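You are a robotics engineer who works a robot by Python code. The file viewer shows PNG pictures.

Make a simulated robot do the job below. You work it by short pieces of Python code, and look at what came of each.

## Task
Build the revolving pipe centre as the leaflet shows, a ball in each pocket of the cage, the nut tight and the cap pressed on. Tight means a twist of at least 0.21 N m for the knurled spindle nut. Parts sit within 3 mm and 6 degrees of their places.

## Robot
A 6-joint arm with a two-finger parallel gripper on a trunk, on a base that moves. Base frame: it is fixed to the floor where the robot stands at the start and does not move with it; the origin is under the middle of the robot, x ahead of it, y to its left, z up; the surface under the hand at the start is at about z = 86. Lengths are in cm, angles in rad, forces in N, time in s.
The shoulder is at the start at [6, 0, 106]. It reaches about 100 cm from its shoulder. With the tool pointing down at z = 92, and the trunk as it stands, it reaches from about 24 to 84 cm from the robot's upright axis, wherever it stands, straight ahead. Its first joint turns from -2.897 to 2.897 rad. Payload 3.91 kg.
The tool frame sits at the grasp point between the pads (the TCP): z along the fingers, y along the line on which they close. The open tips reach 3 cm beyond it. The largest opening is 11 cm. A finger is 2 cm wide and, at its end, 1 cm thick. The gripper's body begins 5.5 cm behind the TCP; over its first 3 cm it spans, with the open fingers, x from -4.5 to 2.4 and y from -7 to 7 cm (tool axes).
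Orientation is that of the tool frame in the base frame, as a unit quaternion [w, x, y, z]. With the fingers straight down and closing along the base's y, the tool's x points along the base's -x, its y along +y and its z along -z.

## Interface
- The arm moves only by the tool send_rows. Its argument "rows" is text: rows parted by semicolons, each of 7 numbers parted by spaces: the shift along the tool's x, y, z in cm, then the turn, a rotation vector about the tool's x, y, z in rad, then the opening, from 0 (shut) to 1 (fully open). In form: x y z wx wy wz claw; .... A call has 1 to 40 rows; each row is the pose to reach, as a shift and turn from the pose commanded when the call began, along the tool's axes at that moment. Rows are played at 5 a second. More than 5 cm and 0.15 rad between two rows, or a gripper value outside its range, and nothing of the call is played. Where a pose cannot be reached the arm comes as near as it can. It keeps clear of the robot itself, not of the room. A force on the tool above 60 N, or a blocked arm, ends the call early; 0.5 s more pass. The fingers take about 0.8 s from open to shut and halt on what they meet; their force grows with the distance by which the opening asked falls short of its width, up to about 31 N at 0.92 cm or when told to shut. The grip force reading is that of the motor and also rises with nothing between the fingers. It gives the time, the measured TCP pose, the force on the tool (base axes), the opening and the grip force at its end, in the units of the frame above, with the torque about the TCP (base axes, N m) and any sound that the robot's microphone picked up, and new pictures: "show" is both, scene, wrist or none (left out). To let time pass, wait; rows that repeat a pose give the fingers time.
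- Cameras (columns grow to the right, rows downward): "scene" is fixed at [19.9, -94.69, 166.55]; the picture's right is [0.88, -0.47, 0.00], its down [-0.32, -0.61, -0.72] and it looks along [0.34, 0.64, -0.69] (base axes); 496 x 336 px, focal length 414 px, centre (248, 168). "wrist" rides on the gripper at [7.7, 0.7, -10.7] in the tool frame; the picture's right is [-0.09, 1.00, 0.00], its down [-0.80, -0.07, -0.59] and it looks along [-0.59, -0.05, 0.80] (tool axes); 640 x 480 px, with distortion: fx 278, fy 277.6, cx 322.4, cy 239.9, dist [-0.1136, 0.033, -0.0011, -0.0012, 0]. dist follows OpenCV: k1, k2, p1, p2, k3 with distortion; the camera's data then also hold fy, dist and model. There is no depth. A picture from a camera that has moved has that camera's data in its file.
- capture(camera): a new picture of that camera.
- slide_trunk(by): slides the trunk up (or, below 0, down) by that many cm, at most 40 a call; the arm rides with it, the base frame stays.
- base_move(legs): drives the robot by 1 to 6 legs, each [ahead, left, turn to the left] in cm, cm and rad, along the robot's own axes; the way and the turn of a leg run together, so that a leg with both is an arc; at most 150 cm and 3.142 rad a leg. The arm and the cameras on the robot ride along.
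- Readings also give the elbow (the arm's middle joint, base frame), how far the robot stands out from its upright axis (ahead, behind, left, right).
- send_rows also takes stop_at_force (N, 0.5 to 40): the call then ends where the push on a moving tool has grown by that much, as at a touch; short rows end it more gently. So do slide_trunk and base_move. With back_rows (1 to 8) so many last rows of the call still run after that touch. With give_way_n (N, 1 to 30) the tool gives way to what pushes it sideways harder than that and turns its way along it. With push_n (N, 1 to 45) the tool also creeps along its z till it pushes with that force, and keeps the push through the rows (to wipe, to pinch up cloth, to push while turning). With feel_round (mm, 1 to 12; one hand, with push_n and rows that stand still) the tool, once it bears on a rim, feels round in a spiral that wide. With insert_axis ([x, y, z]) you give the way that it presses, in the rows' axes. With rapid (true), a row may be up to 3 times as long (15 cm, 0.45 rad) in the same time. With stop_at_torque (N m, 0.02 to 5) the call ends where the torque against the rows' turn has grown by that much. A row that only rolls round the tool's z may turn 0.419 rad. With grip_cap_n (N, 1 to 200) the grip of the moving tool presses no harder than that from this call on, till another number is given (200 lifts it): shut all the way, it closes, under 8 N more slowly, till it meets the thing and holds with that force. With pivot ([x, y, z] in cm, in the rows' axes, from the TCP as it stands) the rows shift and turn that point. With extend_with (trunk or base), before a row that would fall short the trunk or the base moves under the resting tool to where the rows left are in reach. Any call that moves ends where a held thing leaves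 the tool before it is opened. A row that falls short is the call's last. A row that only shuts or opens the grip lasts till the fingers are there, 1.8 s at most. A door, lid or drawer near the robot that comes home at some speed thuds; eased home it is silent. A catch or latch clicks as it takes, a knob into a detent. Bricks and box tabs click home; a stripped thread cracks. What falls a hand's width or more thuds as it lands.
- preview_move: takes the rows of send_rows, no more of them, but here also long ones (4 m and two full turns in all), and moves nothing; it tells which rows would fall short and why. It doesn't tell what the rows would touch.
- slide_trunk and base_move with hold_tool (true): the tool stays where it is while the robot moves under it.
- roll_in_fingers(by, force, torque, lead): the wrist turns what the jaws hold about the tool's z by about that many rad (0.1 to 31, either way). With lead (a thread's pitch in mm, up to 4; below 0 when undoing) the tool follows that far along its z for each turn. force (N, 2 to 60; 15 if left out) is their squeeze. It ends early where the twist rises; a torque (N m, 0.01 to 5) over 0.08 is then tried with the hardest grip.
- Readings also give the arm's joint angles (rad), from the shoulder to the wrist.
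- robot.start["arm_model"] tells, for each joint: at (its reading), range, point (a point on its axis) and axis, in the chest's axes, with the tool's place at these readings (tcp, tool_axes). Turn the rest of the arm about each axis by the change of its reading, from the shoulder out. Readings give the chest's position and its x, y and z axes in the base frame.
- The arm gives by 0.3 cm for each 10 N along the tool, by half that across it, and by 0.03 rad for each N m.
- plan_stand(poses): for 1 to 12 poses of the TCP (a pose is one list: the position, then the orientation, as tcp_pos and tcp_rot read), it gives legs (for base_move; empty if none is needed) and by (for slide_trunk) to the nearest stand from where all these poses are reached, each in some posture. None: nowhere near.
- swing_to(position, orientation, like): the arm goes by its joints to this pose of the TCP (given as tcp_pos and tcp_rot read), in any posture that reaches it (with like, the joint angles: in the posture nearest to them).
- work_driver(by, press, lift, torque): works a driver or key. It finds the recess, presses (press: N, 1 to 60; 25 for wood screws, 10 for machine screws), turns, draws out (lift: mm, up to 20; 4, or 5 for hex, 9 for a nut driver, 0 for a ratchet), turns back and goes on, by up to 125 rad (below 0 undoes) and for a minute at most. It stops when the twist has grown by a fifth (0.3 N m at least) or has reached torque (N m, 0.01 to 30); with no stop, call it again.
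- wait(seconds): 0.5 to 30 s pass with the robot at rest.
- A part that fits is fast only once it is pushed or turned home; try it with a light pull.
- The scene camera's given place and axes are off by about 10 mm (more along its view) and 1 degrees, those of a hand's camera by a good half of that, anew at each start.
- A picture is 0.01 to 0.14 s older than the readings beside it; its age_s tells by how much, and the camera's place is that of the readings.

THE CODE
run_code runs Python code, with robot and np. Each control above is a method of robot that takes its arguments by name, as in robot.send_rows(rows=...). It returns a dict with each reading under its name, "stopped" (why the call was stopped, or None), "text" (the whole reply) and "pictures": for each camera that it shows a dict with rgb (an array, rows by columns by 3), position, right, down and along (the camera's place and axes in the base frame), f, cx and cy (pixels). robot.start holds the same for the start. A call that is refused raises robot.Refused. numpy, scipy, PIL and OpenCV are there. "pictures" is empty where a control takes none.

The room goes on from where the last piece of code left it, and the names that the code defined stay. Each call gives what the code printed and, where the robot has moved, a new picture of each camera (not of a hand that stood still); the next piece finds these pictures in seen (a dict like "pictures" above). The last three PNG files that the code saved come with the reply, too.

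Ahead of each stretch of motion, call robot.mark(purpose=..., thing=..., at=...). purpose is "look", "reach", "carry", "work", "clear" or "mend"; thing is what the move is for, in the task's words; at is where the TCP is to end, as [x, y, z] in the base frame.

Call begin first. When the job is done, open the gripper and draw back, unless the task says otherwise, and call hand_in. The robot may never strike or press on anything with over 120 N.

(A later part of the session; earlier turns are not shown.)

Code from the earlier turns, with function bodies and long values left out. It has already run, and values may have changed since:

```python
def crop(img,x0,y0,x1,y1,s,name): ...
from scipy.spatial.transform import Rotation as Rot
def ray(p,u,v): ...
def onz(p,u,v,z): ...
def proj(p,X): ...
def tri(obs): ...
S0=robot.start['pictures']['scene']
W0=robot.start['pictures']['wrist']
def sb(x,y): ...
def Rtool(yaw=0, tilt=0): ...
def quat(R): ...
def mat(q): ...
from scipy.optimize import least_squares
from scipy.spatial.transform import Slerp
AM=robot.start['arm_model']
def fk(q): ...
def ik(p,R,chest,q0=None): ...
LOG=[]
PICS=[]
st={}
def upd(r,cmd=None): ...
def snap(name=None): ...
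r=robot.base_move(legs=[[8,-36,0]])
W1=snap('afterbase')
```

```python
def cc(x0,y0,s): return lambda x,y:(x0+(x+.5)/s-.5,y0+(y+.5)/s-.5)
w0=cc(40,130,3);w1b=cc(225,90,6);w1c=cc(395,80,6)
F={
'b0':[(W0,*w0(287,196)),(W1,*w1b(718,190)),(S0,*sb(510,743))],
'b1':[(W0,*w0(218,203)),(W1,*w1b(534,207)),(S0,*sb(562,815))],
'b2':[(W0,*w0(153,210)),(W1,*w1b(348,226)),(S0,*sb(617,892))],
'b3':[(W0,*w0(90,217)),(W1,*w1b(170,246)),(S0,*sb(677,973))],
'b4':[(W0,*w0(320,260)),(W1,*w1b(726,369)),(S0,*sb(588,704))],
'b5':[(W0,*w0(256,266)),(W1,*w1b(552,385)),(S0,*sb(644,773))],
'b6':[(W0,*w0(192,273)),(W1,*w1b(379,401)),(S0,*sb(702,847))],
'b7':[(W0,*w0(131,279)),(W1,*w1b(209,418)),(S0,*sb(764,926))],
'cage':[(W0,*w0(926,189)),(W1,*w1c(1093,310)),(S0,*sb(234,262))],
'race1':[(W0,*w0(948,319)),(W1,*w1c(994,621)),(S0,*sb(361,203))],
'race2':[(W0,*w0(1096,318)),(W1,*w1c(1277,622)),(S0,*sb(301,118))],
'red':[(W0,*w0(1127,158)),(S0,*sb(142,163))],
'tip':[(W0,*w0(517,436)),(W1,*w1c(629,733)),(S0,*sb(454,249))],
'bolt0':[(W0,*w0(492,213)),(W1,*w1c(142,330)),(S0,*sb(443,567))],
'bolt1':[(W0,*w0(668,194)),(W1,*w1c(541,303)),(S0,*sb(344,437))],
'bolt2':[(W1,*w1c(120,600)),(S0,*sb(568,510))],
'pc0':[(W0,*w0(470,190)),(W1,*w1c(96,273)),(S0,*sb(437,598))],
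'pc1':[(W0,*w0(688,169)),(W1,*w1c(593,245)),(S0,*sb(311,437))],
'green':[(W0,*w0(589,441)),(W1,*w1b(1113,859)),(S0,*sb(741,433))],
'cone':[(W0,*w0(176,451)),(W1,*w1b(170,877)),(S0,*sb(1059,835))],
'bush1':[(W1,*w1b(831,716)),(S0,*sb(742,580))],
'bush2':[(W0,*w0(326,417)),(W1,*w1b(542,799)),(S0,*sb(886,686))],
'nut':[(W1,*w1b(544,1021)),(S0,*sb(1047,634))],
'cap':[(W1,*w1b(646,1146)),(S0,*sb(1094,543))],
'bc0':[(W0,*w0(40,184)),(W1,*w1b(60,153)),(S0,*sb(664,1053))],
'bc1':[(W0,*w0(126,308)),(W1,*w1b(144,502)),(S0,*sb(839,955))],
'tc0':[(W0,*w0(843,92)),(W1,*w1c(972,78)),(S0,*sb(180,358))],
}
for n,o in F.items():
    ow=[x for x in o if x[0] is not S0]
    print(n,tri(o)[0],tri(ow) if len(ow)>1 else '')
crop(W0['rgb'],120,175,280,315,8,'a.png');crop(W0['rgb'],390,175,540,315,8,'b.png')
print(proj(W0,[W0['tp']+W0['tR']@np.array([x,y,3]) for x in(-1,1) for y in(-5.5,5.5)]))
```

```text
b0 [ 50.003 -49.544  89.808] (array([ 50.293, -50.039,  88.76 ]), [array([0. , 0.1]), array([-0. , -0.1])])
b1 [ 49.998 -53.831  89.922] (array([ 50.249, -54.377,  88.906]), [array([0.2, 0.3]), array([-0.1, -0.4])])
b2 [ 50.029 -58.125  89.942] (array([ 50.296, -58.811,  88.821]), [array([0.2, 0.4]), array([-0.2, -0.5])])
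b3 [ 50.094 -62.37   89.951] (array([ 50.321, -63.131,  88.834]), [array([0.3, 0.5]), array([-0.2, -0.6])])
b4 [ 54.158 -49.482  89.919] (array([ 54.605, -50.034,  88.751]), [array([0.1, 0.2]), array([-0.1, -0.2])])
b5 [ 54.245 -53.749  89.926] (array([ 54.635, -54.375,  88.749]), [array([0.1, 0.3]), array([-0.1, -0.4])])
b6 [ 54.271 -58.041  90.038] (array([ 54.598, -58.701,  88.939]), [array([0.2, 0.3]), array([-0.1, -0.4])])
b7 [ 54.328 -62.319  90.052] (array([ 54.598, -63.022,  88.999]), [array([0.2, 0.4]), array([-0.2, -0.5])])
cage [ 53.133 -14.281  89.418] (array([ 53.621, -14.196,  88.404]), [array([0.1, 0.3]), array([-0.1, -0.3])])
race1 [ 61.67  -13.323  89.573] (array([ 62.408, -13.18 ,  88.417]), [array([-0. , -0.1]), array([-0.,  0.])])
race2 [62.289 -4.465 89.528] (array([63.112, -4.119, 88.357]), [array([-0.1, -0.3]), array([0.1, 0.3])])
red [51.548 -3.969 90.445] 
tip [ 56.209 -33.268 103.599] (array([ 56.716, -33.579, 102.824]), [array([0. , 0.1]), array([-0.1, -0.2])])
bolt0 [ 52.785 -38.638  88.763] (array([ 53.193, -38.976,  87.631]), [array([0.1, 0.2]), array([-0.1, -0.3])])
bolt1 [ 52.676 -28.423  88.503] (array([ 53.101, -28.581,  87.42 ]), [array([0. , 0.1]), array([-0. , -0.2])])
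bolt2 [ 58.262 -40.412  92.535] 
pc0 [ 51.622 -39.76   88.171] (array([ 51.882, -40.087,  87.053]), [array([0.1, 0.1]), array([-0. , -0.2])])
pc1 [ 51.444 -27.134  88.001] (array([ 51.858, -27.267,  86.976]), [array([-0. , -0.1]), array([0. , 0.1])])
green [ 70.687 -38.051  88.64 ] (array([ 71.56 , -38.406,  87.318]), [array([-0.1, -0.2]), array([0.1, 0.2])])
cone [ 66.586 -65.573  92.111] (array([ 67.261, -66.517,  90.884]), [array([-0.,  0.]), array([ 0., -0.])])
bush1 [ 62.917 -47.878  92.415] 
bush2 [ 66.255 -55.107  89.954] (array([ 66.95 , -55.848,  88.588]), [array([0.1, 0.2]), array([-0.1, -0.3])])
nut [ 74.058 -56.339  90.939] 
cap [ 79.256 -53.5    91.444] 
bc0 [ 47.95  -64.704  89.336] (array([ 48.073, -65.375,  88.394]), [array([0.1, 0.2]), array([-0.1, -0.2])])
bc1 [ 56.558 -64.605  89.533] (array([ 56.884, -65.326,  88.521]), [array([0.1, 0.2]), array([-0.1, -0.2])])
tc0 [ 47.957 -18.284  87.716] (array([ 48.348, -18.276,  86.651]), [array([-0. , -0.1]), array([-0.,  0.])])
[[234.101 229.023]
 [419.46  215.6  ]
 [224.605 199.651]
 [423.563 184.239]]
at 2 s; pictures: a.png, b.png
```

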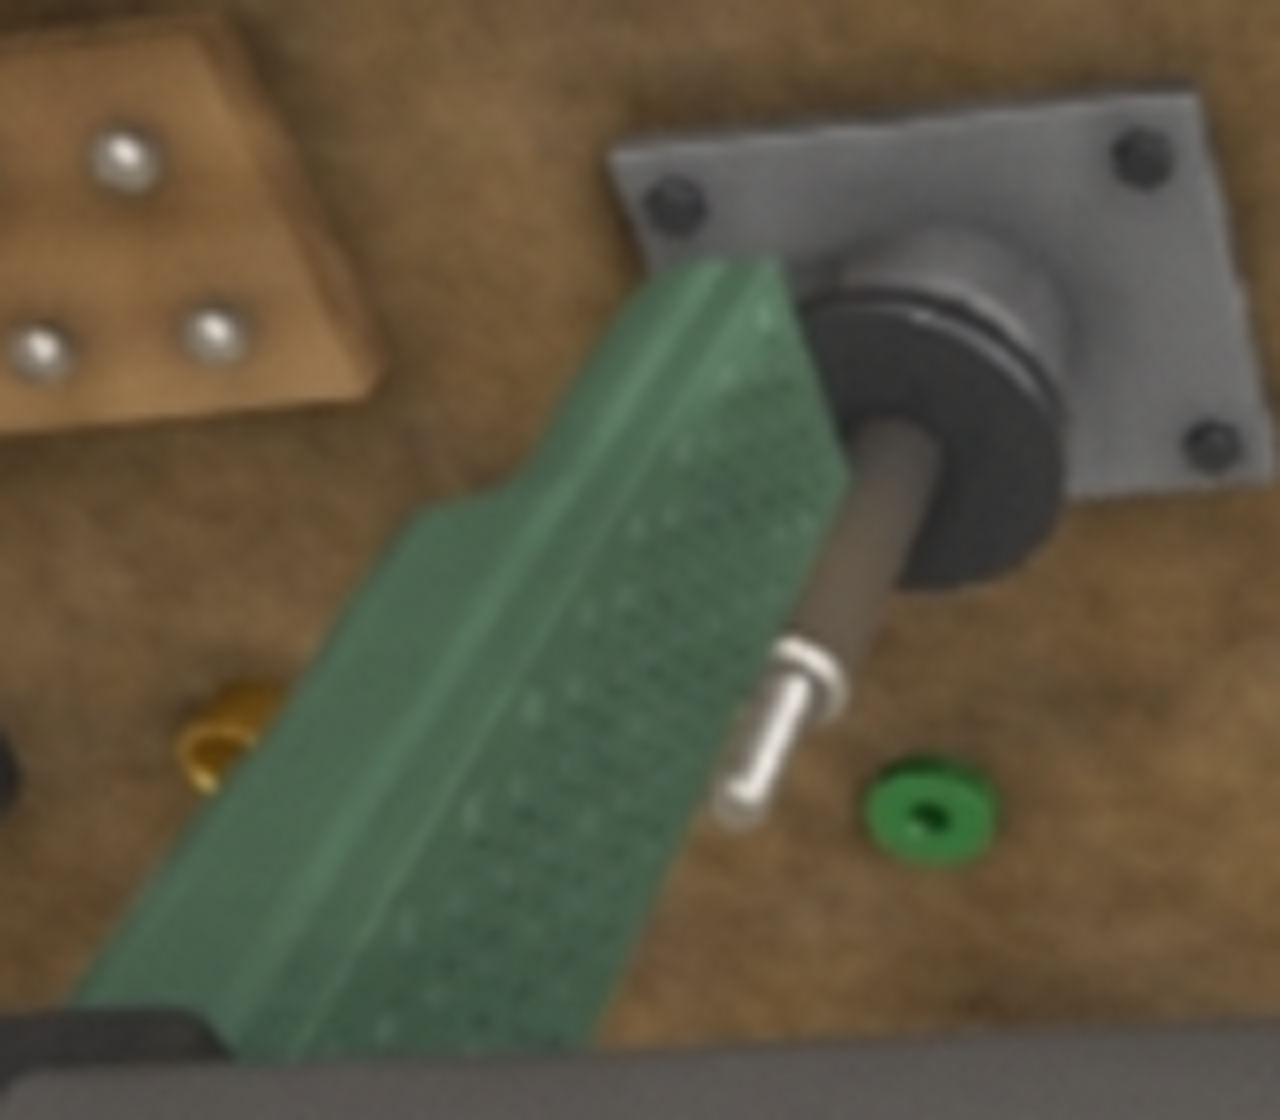

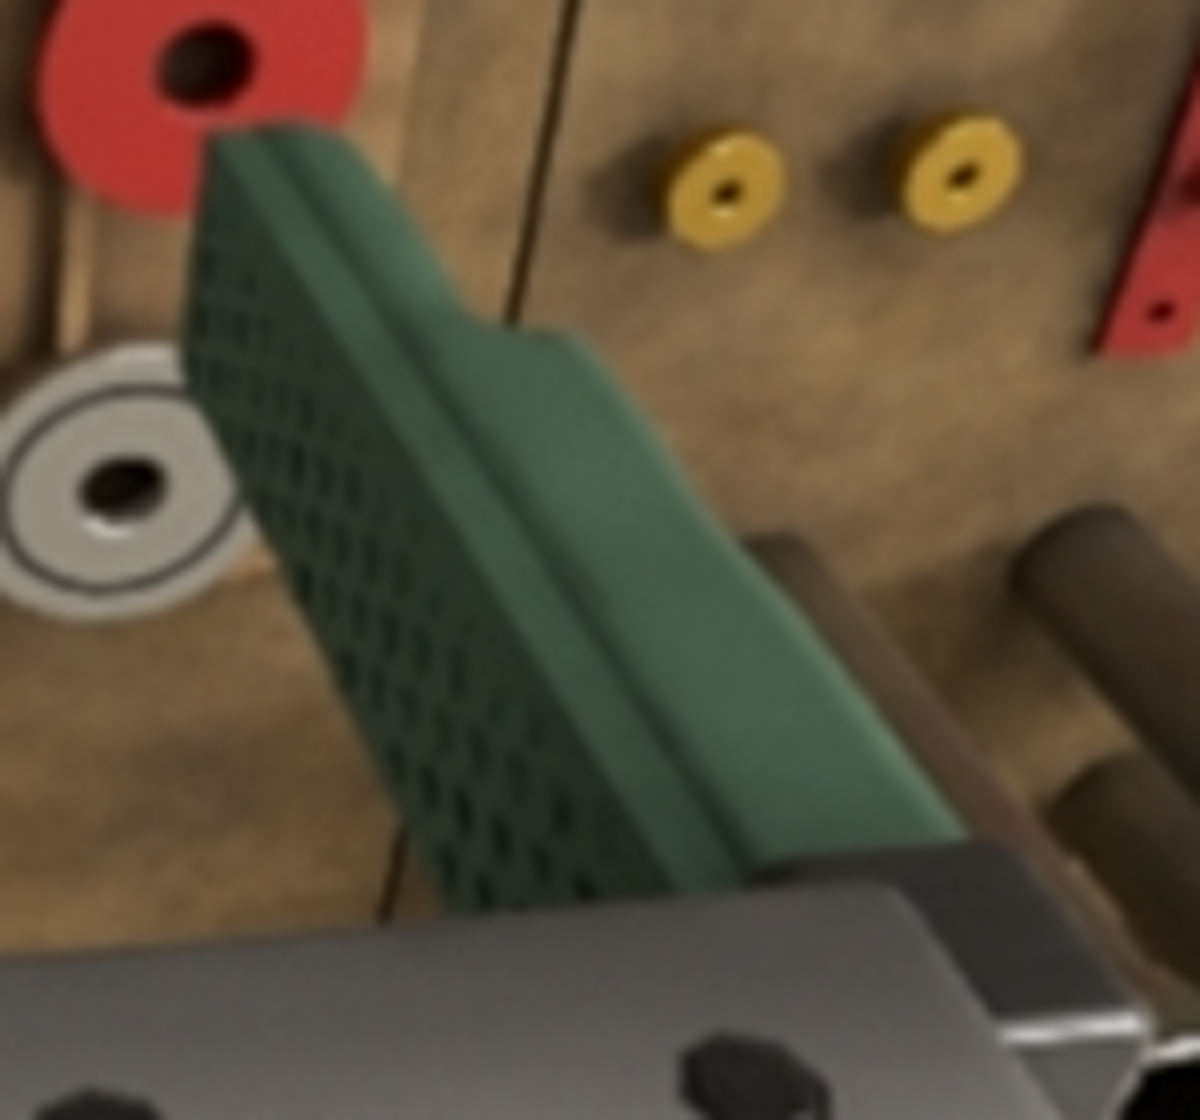

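```python
def rows_for(wps,v=3.0,w=0.11,ease=True):
    """wps: list of (p,R,g). smooth path from the commanded pose; v cm/row, w rad/row"""
    P=[st['cp']]+[np.array(x[0],float) for x in wps];Rs=[st['cR']]+[x[1] for x in wps];G=[st['g']]+[x[2] for x in wps]
    d=[max(np.linalg.norm(P[i+1]-P[i])/v,np.linalg.norm(Rot.from_matrix(Rs[i].T@Rs[i+1]).as_rotvec())/w,1e-3) for i in range(len(wps))]
    T=np.r_[0,np.cumsum(d)];tot=T[-1]
    n=int(np.ceil(tot+(1.0 if ease and tot>1.5 else 0)))
    if ease and n>=3:
        wt=np.ones(n);wt[0]=.5;wt[-1]=.5
    else: wt=np.ones(n)
    ts=np.cumsum(wt)/wt.sum()*tot;ts[-1]=tot
    sl=Slerp(T,Rot.from_matrix(np.array(Rs)));out=[]
    for t in ts:
        p=np.array([np.interp(t,T,[q[k] for q in P]) for k in range(3)]);out.append((p,sl(min(t,tot)).as_matrix(),float(np.interp(t,T,G))))
    return out
def fmt(poses):
    s=[]
    for p,R,g in poses:
        d=st['cR'].T@(p-st['cp']);rv=Rot.from_matrix(st['cR'].T@R).as_rotvec()
        s.append(' '.join('%.4f'%x for x in [*d,*rv,min(1,max(0,g))]))
    return '; '.join(s)
def brief(r):
    print({k:r[k] for k in ['stopped','clock','tcp_pos','wrist_force','ft_torque','grip_width','grip_force'] if k in r})
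    known=('clock','tcp_pos','tcp_rot','wrist_force','ft_torque','grip_width','grip_force','joint angles','elbow','trunk travel','robot x','stands out','chest')
    for l in r['text'].split('\n'):
        if not l.startswith(known): print('  >>',l)
def play(poses,**kw):
    r=robot.send_rows(rows=fmt(poses),**kw)
    free=not any(k in kw for k in('push_n','give_way_n','feel_round'))
    upd(r,(poses[-1][0].copy(),poses[-1][1].copy()) if free else None);st['g']=poses[-1][2];brief(r);return r
def go(wps,v=3.0,w=0.11,ease=True,**kw): return play(rows_for(wps,v,w,ease),**kw)
def prev(wps,**kw): print(robot.preview_move(rows=fmt(rows_for(wps,**kw)))['text'])
st['cR']=Rtool(0,0)
wp=[([57.8,-33.5,112],Rtool(0,30),0.85)]
prev(wp)
robot.mark(purpose='reach',thing='red washer',at=[57.8,-33.5,112])
r=go(wp);print(r['text'])
W2=snap('overspindle')
```

```text
every row is in reach
{'stopped': None, 'clock': 5.4, 'tcp_pos': [57.82, -33.69, 111.98], 'wrist_force': [0.0, -0.6, 0.0], 'ft_torque': [0.01, 0.01, 0.04], 'grip_width': 9.35, 'grip_force': 0.2}
  >> joints allow a turn about the tool's z of: [2.793, -3.142]
clock: 5.4
tcp_pos: [57.82, -33.69, 111.98]
tcp_rot: [-0.26, -0.002, 0.966, -0.002]
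wrist_force: [0.0, -0.6, 0.0]
ft_torque: [0.01, 0.01, 0.04]
grip_width: 9.35
grip_force: 0.2
joint angles: [-0.166, 0.6, 0.0, 1.225, 0.08, 1.834, 0.164]
elbow: [33.67, -32.46, 144.14]
joints allow a turn about the tool's z of: [2.793, -3.142]
trunk travel left (down, up): [-47.5, 6.5]
robot x, y, heading: [8.17, -36.19, 0.004]
stands out: [65.7, 28.0, 28.0, 28.0]
chest position: [8.27, -36.13, 105.93]
chest axes: [[1.0, 0.0031, -0.0012], [-0.0031, 1.0, -0.0002], [0.0012, 0.0002, 1.0]]
at 5 s; pictures: scene, wrist
```

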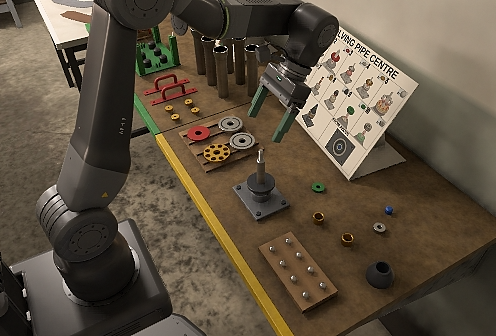

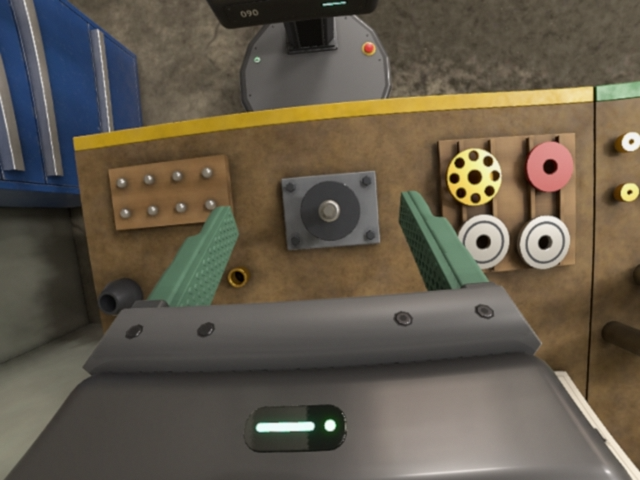

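```python
robot.mark(purpose='reach',thing='red washer',at=[53.5,-3.8,96.5])
r=go([([56,-22,109],Rtool(0,30),0.82),([53.5,-3.8,96.5],Rtool(0,30),0.78)]);print(r['text'])
W3=snap('overred')
crop(W2['rgb'],270,160,390,260,10,'a.png');crop(W2['rgb'],430,125,590,285,8,'b.png');crop(W2['rgb'],90,145,260,315,7,'c.png')
```

```text
{'stopped': None, 'clock': 8.4, 'tcp_pos': [53.46, -3.88, 96.45], 'wrist_force': [0.3, -0.2, 0.0], 'ft_torque': [0.0, -0.05, -0.02], 'grip_width': 8.68, 'grip_force': 0.1}
  >> joints allow a turn about the tool's z of: [2.269, -3.491]
clock: 8.4
tcp_pos: [53.46, -3.88, 96.45]
tcp_rot: [-0.261, -0.001, 0.965, -0.003]
wrist_force: [0.3, -0.2, 0.0]
ft_torque: [0.0, -0.05, -0.02]
grip_width: 8.68
grip_force: 0.1
joint angles: [-0.677, 0.883, 0.0, 1.166, 0.318, 1.522, 0.59]
elbow: [37.12, -17.13, 137.2]
joints allow a turn about the tool's z of: [2.269, -3.491]
trunk travel left (down, up): [-47.5, 6.5]
robot x, y, heading: [8.17, -36.19, 0.004]
stands out: [61.9, 28.0, 42.4, 28.0]
chest position: [8.21, -35.93, 105.96]
chest axes: [[1.0, 0.0031, -0.0012], [-0.0031, 1.0, -0.0012], [0.0012, 0.0012, 1.0]]
at 8 s; pictures: scene, wrist, a.png, b.png, c.png
```

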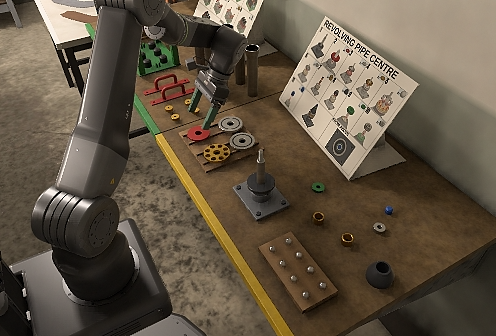

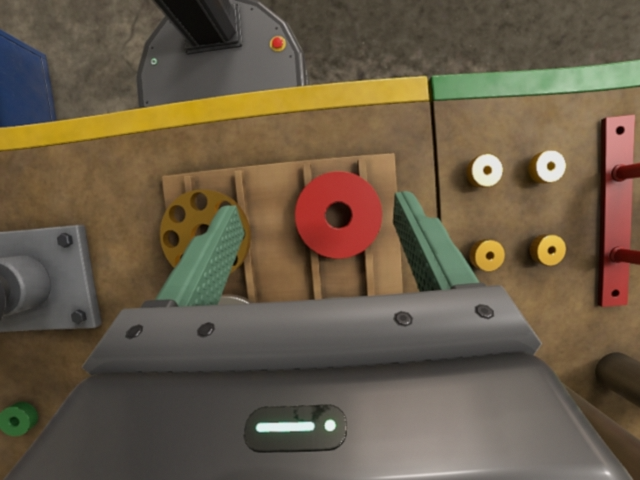

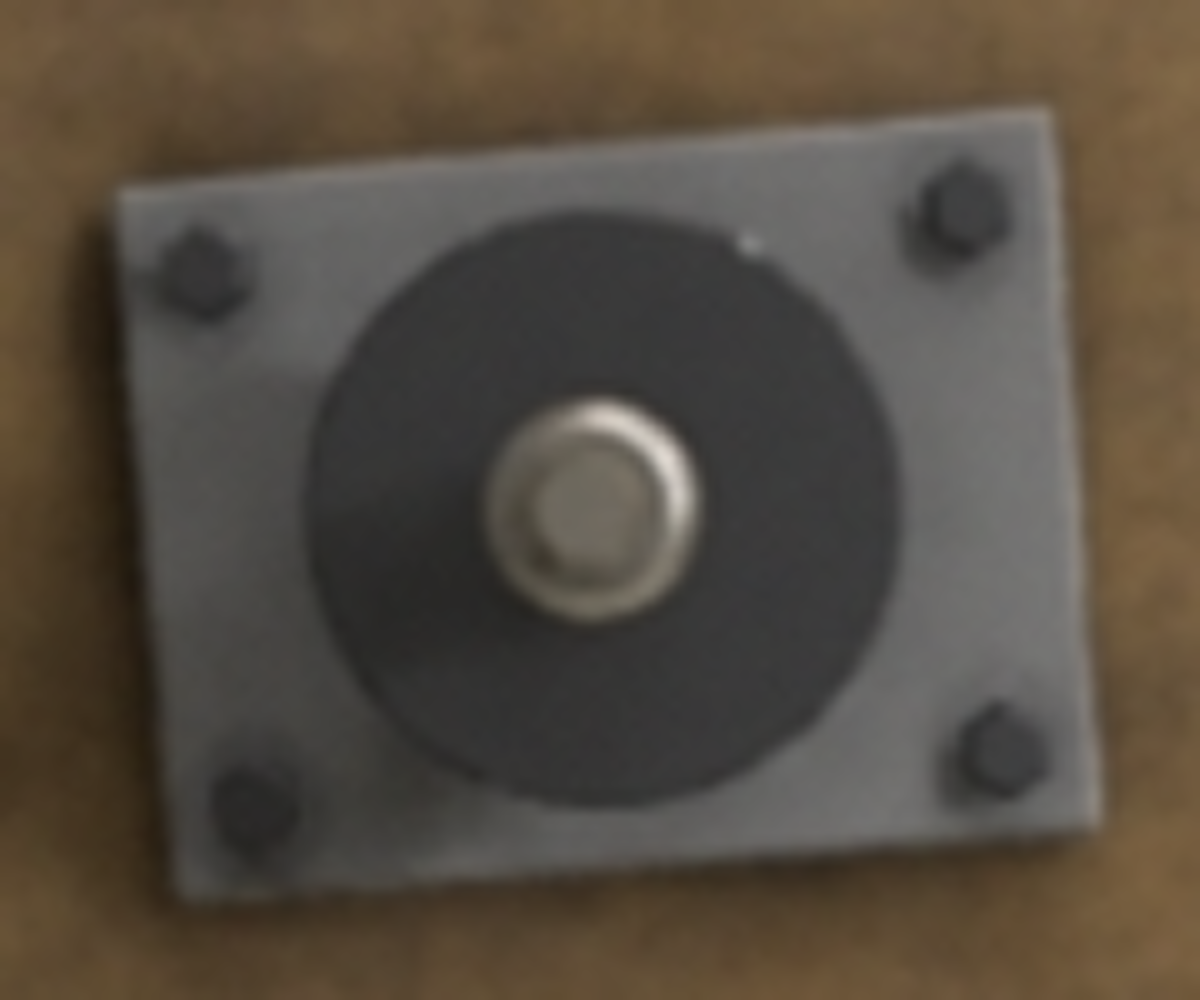

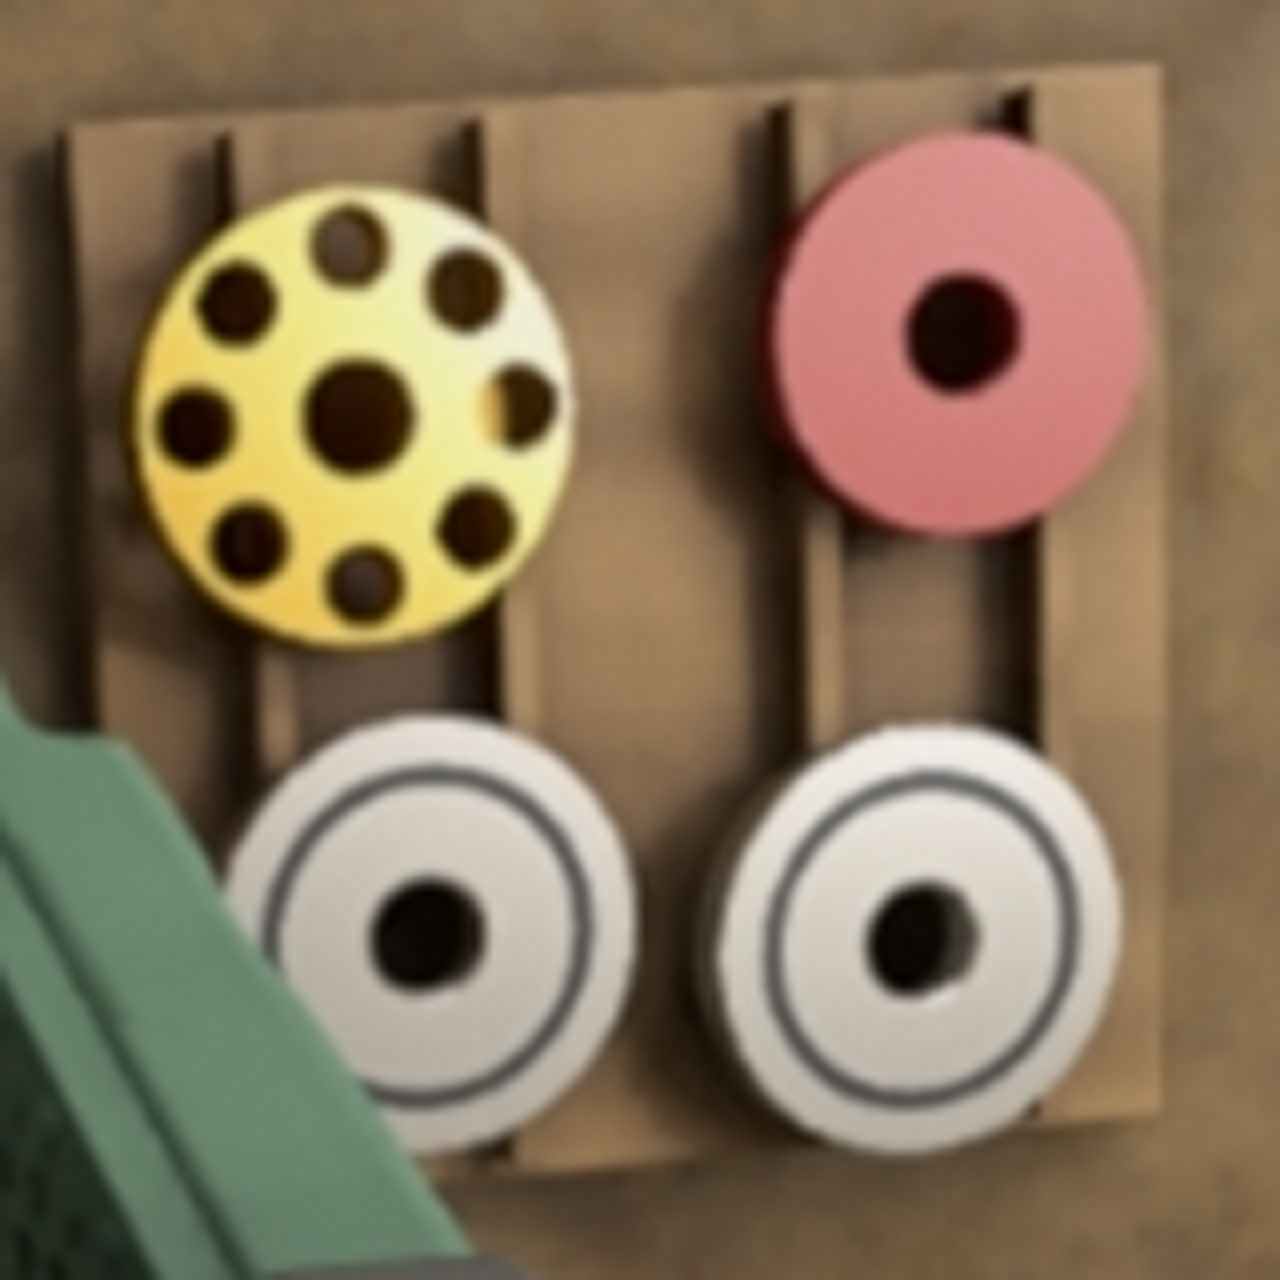

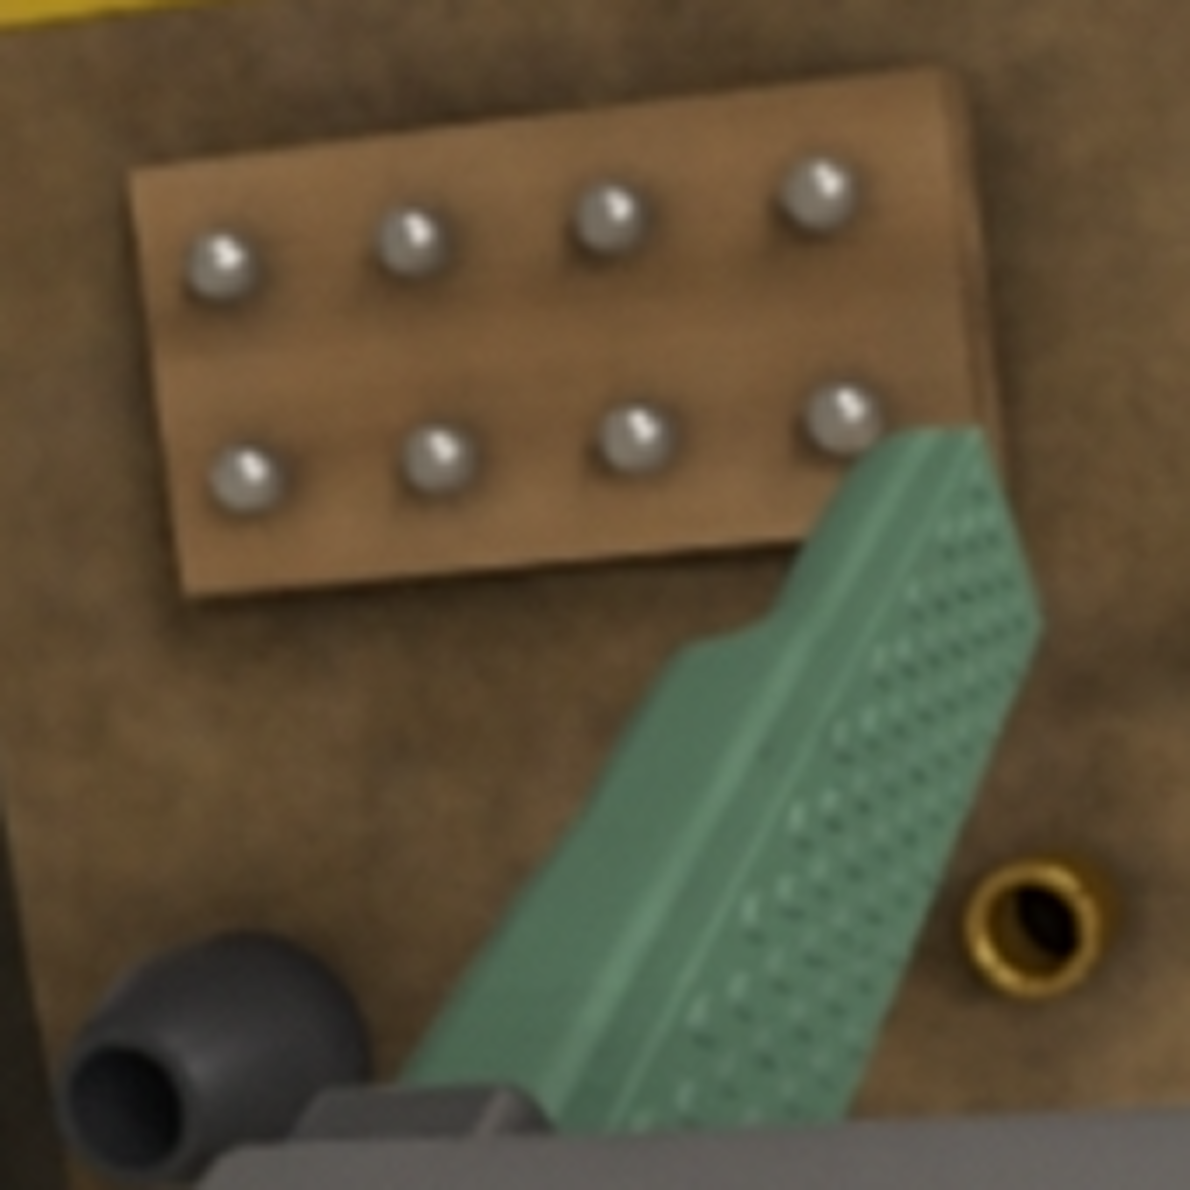

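```python
crop(W3['rgb'],150,140,430,310,5,'a.png');crop(W3['rgb'],0,210,120,450,5,'b.png');crop(W3['rgb'],420,60,640,320,5,'c.png')
for W in (W0,W1,W2,W3):
    Rc=np.array([W['right'],W['down'],W['along']]).T
    print(W['tR'].T@(W['position']-W['tp']),(W['tR'].T@Rc).ravel())
```

```text
[  7.801   0.584 -10.67 ] [-0.086 -0.801 -0.592  0.996 -0.069 -0.051  0.    -0.594  0.804]
[  7.599   0.735 -10.88 ] [-0.085 -0.802 -0.591  0.996 -0.07  -0.05  -0.001 -0.594  0.805]
[  7.909   0.919 -10.848] [-0.09  -0.8   -0.593  0.996 -0.071 -0.054  0.001 -0.596  0.803]
[  7.942   0.575 -10.676] [-0.087 -0.8   -0.593  0.996 -0.07  -0.05  -0.002 -0.595  0.803]
at 8 s; pictures: a.png, b.png, c.png
```

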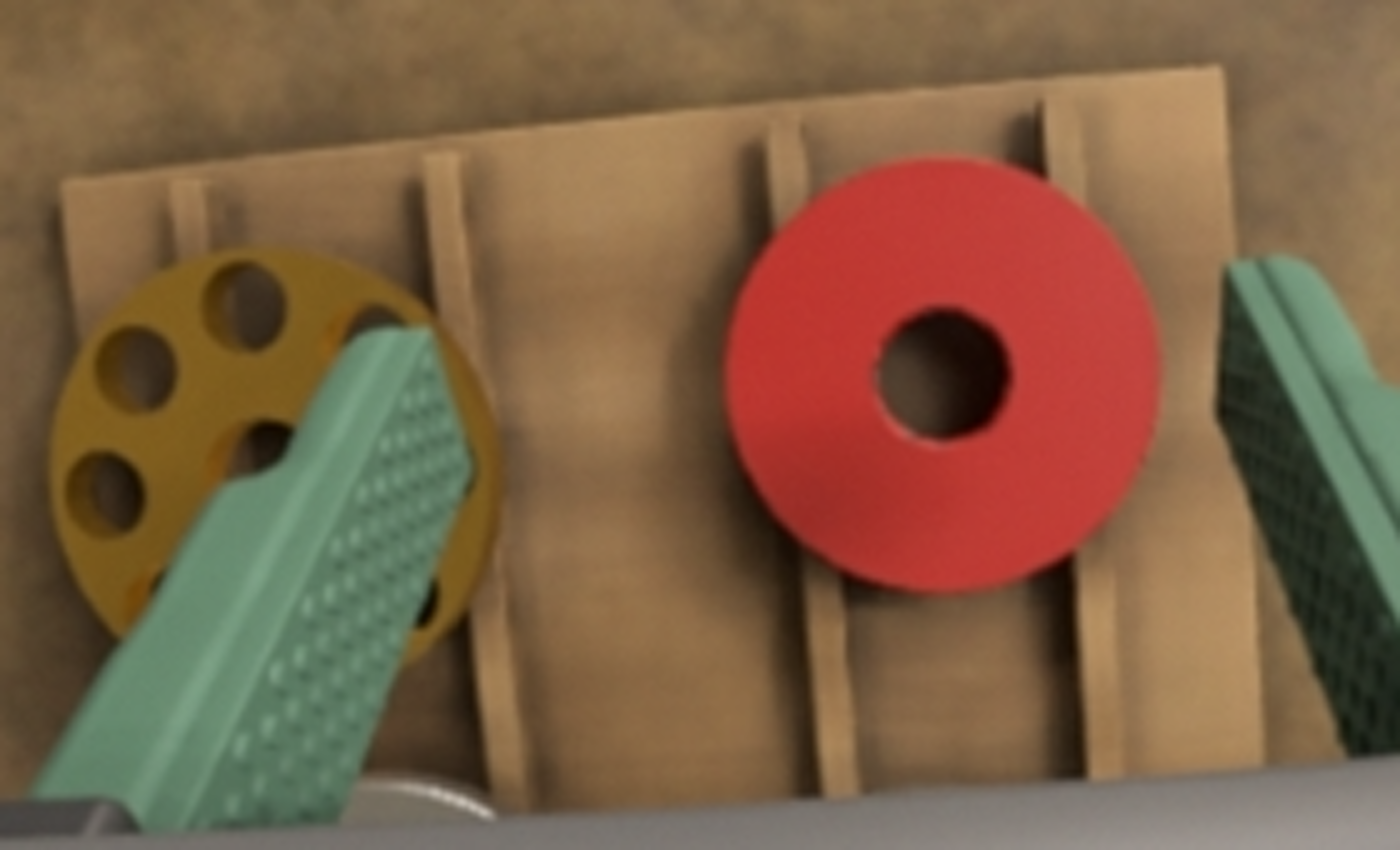

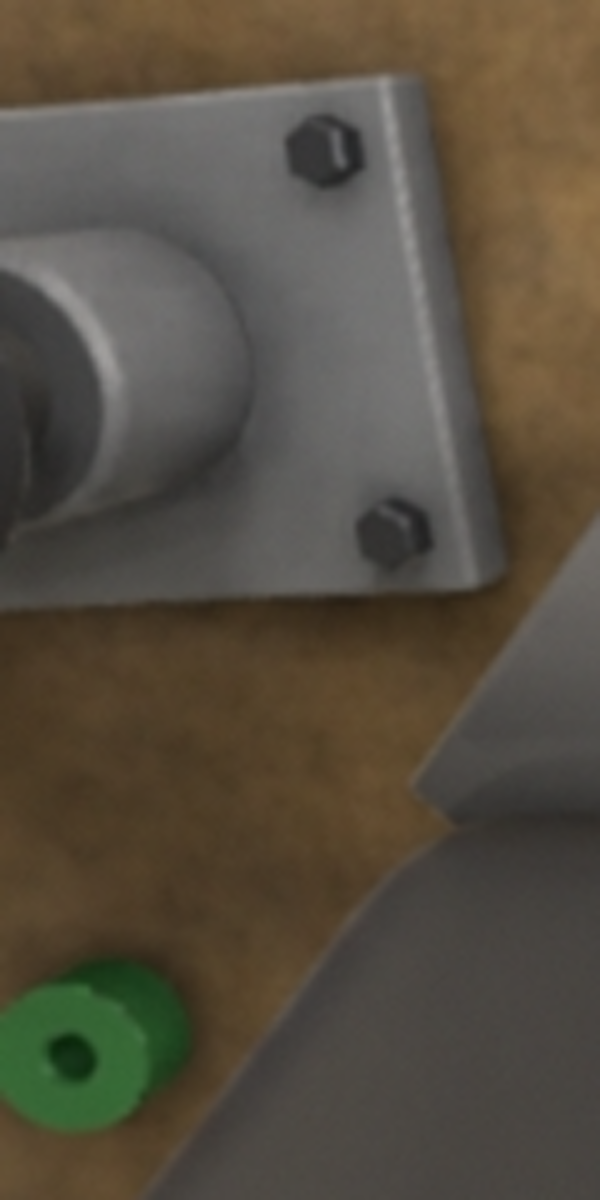

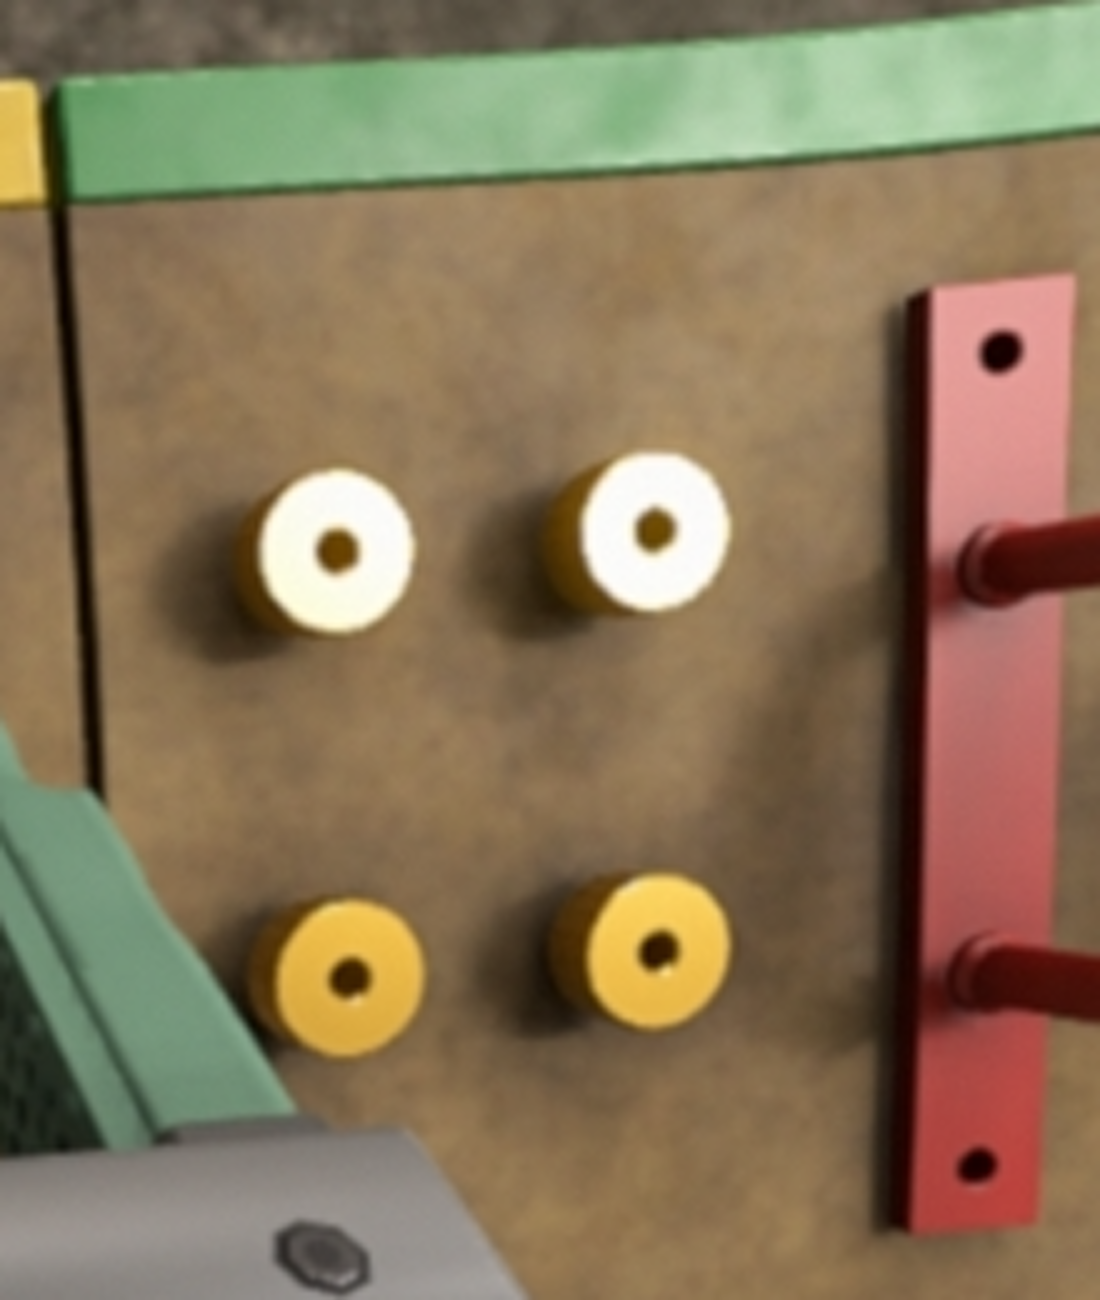

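```python
w2a=cc(270,160,10);w2b=cc(430,125,8);w2c=cc(90,145,7);w3a=cc(150,140,5);w3b=cc(0,210,5);w3c=cc(420,60,5);w0a=cc(120,175,8);w0b=cc(390,175,8)
def add(n,W,uv): F.setdefault(n,[]).append((W,*uv))
for n,xy in dict(b0=(817,194),b1=(608,218),b2=(410,242),b3=(221,267),b4=(842,419),b5=(635,439),b6=(437,459),b7=(245,480),bc0=(130,173),bc1=(185,597),bush1=(1033,929),cone=(123,1109)).items(): add(n,W2,w2c(*xy))
for n,xy in dict(bolt0=(202,277),bolt1=(965,207),bolt2=(255,806),bolt3=(1002,749),pc0=(117,188),pc1=(1052,106),pc2=(177,903),pc3=(1103,829),tip=(591,510),flange=(603,508),shoulder=(593,511)).items(): add(n,W2,w2a(*xy))
for n,xy in dict(cage=(357,416),red=(963,333),race1=(428,936),race2=(922,939),tc0=(70,128),tc1=(1162,63),tc2=(1162,1112),pk0=(349,245),pk1=(236,303),pk2=(195,427)).items(): add(n,W2,w2b(*xy))
for n,xy in dict(red=(943,374),tc0=(62,182),tc1=(1222,66),pk0=(244,305),pk1=(136,369),pk2=(105,495)).items(): add(n,W3,w3a(*xy))
for n,xy in dict(bolt1=(316,151),bolt3=(386,536),pc1=(384,77),pc3=(474,587),green=(70,1058)).items(): add(n,W3,w3b(*xy))
for n,xy in dict(k0=(337,551),k1=(655,530),k2=(350,977),k3=(657,950),h1=(976,1166)).items(): add(n,W3,w3c(*xy))
for n,xy in dict(k2=(727,192),k3=(963,176),h1=(1161,311)).items(): add(n,W0,w0b(*xy))
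add('bolt3',W0,w0a(1211,447));add('pc3',W0,w0a(1274,480));add('tc1',W0,w0(1218,61))
for n,xy in dict(pk0=(924,142),pk1=(886,160),pk2=(874,194)).items(): add(n,W0,w0(*xy))
for n,xy in dict(pk0=(1142,193),pk1=(1051,233),pk2=(990,316),pc2=(72,636),flange=(401,519),shoulder=(552,655)).items(): add(n,W1,w1c(*xy))
add('flange',S0,sb(455,408));add('shoulder',S0,sb(454,302));add('pc2',S0,sb(599,520));add('k2',S0,sb(127,49));add('k0',S0,sb(27,82))
HEp=np.array([7.74,0.7,-10.73])
HER=Rot.from_matrix([W['tR'].T@np.array([W['right'],W['down'],W['along']]).T for W in(W0,W1,W2,W3)]).mean().as_matrix()
def toolpose(W):
    Rc=Rot.from_matrix(np.array([W['right'],W['down'],W['along']]).T).as_matrix()
    R2=Rc@HER.T;R=Rot.from_matrix([R2,W['tR']]).mean().as_matrix()
    return (W['position']-R@HEp+W['tp'])/2,R
def mkcam(W,p,R,he):
    Rc=R@HER@Rot.from_rotvec(he[3:]).as_matrix()
    return dict(W0,position=p+R@(HEp+he[:3]),right=Rc[:,0],down=Rc[:,1],along=Rc[:,2],rgb=W['rgb'])
FT=[((1,-1,11.0),(216.8,206.8)),((-1,-1,11.0),(225.7,233.3)),((1,1,11.0),(415.4,191.2)),((-1,1,11.0),(412.6,220.2)),
    ((1,-1,9.35),w2c(979,426)),((-1,-1,9.35),w2c(1044,622)),((1,-1,8.6),w3a(431,325)),((-1,-1,8.6),w3a(474,468)),((1,1,8.6),w3a(1225,263)),((-1,1,8.6),w3a(1214,410))]
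def BA(Ws,F,useFT=True,sp=.06,sr=.0015,verbose=True):
    names=[n for n in F if len(F[n])>1];X0=np.array([tri(F[n])[0] for n in names]);tp=[toolpose(W) for W in Ws];nW=len(Ws)
    idx=[[(i,u,v) for i,n in enumerate(names) for (w,u,v) in F[n] if w is W] for W in Ws+[S0]]
    def un(x):
        he=x[:6];s=x[6:12];ft=x[12:14];d=x[14:14+6*nW].reshape(-1,6);X=x[14+6*nW:].reshape(-1,3)
        cams=[mkcam(W,tp[i][0]+d[i,:3],Rot.from_rotvec(d[i,3:]).as_matrix()@tp[i][1],he) for i,W in enumerate(Ws)]
        Rs=Rot.from_rotvec(s[3:]).as_matrix();cams.append(dict(S0,position=S0['position']+s[:3],right=Rs@S0['right'],down=Rs@S0['down'],along=Rs@S0['along']))
        return he,s,ft,d,X,cams
    def f(x,det=False):
        he,s,ft,d,X,cams=un(x);res=[]
        for c,o in zip(cams,idx):
            o=np.array(o);res.append(((proj(c,X[o[:,0].astype(int)])-o[:,1:])/.3).ravel())
        ct=mkcam(W0,np.zeros(3),np.eye(3),he)
        res.append(((proj(ct,[[a*(1+ft[0]),b*g/2,3+ft[1]] for (a,b,g),_ in FT])-np.array([uv for _,uv in FT]))/(.6 if useFT else 1e3)).ravel())
        if det: return res
        return np.concatenate(res+[he[:3]/.4,he[3:]/.01,s[:3]/1.2,s[3:]/.017,ft/.06,(d[:,:3]/sp).ravel(),(d[:,3:]/sr).ravel()])
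    sol=least_squares(f,np.r_[np.zeros(14+6*nW),X0.ravel()],loss='soft_l1',f_scale=2.,x_scale='jac')
    he,s,ft,d,X,cams=un(sol.x);C=np.linalg.inv(sol.jac.T@sol.jac)
    if verbose:
        print('he',he,np.sqrt(np.diag(C))[:6]);print('scene',s,'ft',ft);print(d);print([round(float(np.std(r))*.3,2) for r in f(sol.x,True)])
    return he,dict(zip(names,X)),cams
he,PT,cams=BA([W0,W1,W2,W3],F,useFT=False)
he,PT,cams=BA([W0,W1,W2,W3],F)
for n in PT: print(n,PT[n])
```

```text
he [ 0.33   0.139 -0.11   0.007  0.006  0.002] [0.218 0.395 0.152 0.005 0.002 0.002]
scene [-0.14  -1.488  0.266  0.005  0.017 -0.012] ft [-0. -0.]
[[-0.007 -0.013 -0.025  0.     0.     0.   ]
 [-0.002  0.004  0.012 -0.    -0.    -0.   ]
 [ 0.008  0.009  0.002 -0.001  0.    -0.   ]
 [ 0.002  0.002  0.01   0.001 -0.    -0.   ]]
[0.2, 0.17, 0.13, 0.1, 0.22, 0.0]
he [0.063 0.253 0.223 0.013 0.005 0.001] [0.056 0.03  0.07  0.003 0.002 0.001]
scene [ 0.313 -1.308  0.021  0.005  0.023 -0.012] ft [-0.064 -0.048]
[[-0.044 -0.016 -0.009  0.     0.001  0.   ]
 [-0.043  0.026  0.004 -0.     0.    -0.   ]
 [ 0.096  0.018 -0.012 -0.    -0.    -0.   ]
 [ 0.006 -0.025  0.016  0.    -0.    -0.   ]]
[0.21, 0.17, 0.14, 0.1, 0.22, 0.24]
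b0 [ 49.736 -49.522  88.037]
b1 [ 49.754 -53.918  88.068]
b2 [ 49.791 -58.343  87.993]
b3 [ 49.851 -62.717  87.949]
b4 [ 54.091 -49.488  87.966]
b5 [ 54.138 -53.871  87.952]
b6 [ 54.171 -58.271  87.979]
b7 [ 54.223 -62.689  87.967]
cage [ 52.955 -13.606  88.062]
race1 [ 61.757 -12.547  87.951]
race2 [62.431 -3.495 87.952]
red [52.078 -2.649 87.87 ]
tip [ 56.277 -33.016 102.301]
bolt0 [ 52.615 -38.372  87.021]
bolt1 [ 52.451 -27.982  86.992]
bolt2 [ 59.932 -38.246  87.049]
pc0 [ 51.287 -39.512  86.518]
pc1 [ 51.172 -26.684  86.619]
green [ 71.067 -37.775  86.442]
cone [ 66.952 -66.132  89.784]
bush1 [ 64.546 -46.812  87.616]
bush2 [ 66.568 -55.317  87.639]
nut [ 75.719 -56.187  86.831]
cap [ 81.324 -53.17   87.216]
bc0 [ 47.601 -65.09   87.361]
bc1 [ 56.534 -65.044  87.323]
tc0 [ 47.616 -17.65   86.394]
bolt3 [ 59.834 -27.91   86.982]
pc2 [ 61.152 -39.446  86.773]
pc3 [ 61.047 -26.571  86.634]
flange [ 56.182 -33.071  91.739]
shoulder [ 56.237 -33.04   99.119]
tc1 [47.416  2.235 86.518]
pk0 [ 50.154 -13.633  88.107]
pk1 [ 51.007 -15.613  88.096]
pk2 [ 52.997 -16.409  88.09 ]
k0 [49.305  9.612 87.124]
k2 [56.269  9.668 87.128]
k3 [56.196 15.057 87.241]
h1 [60.855 22.183 86.136]
at 8 s; pictures: none, as the robot has not moved
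```

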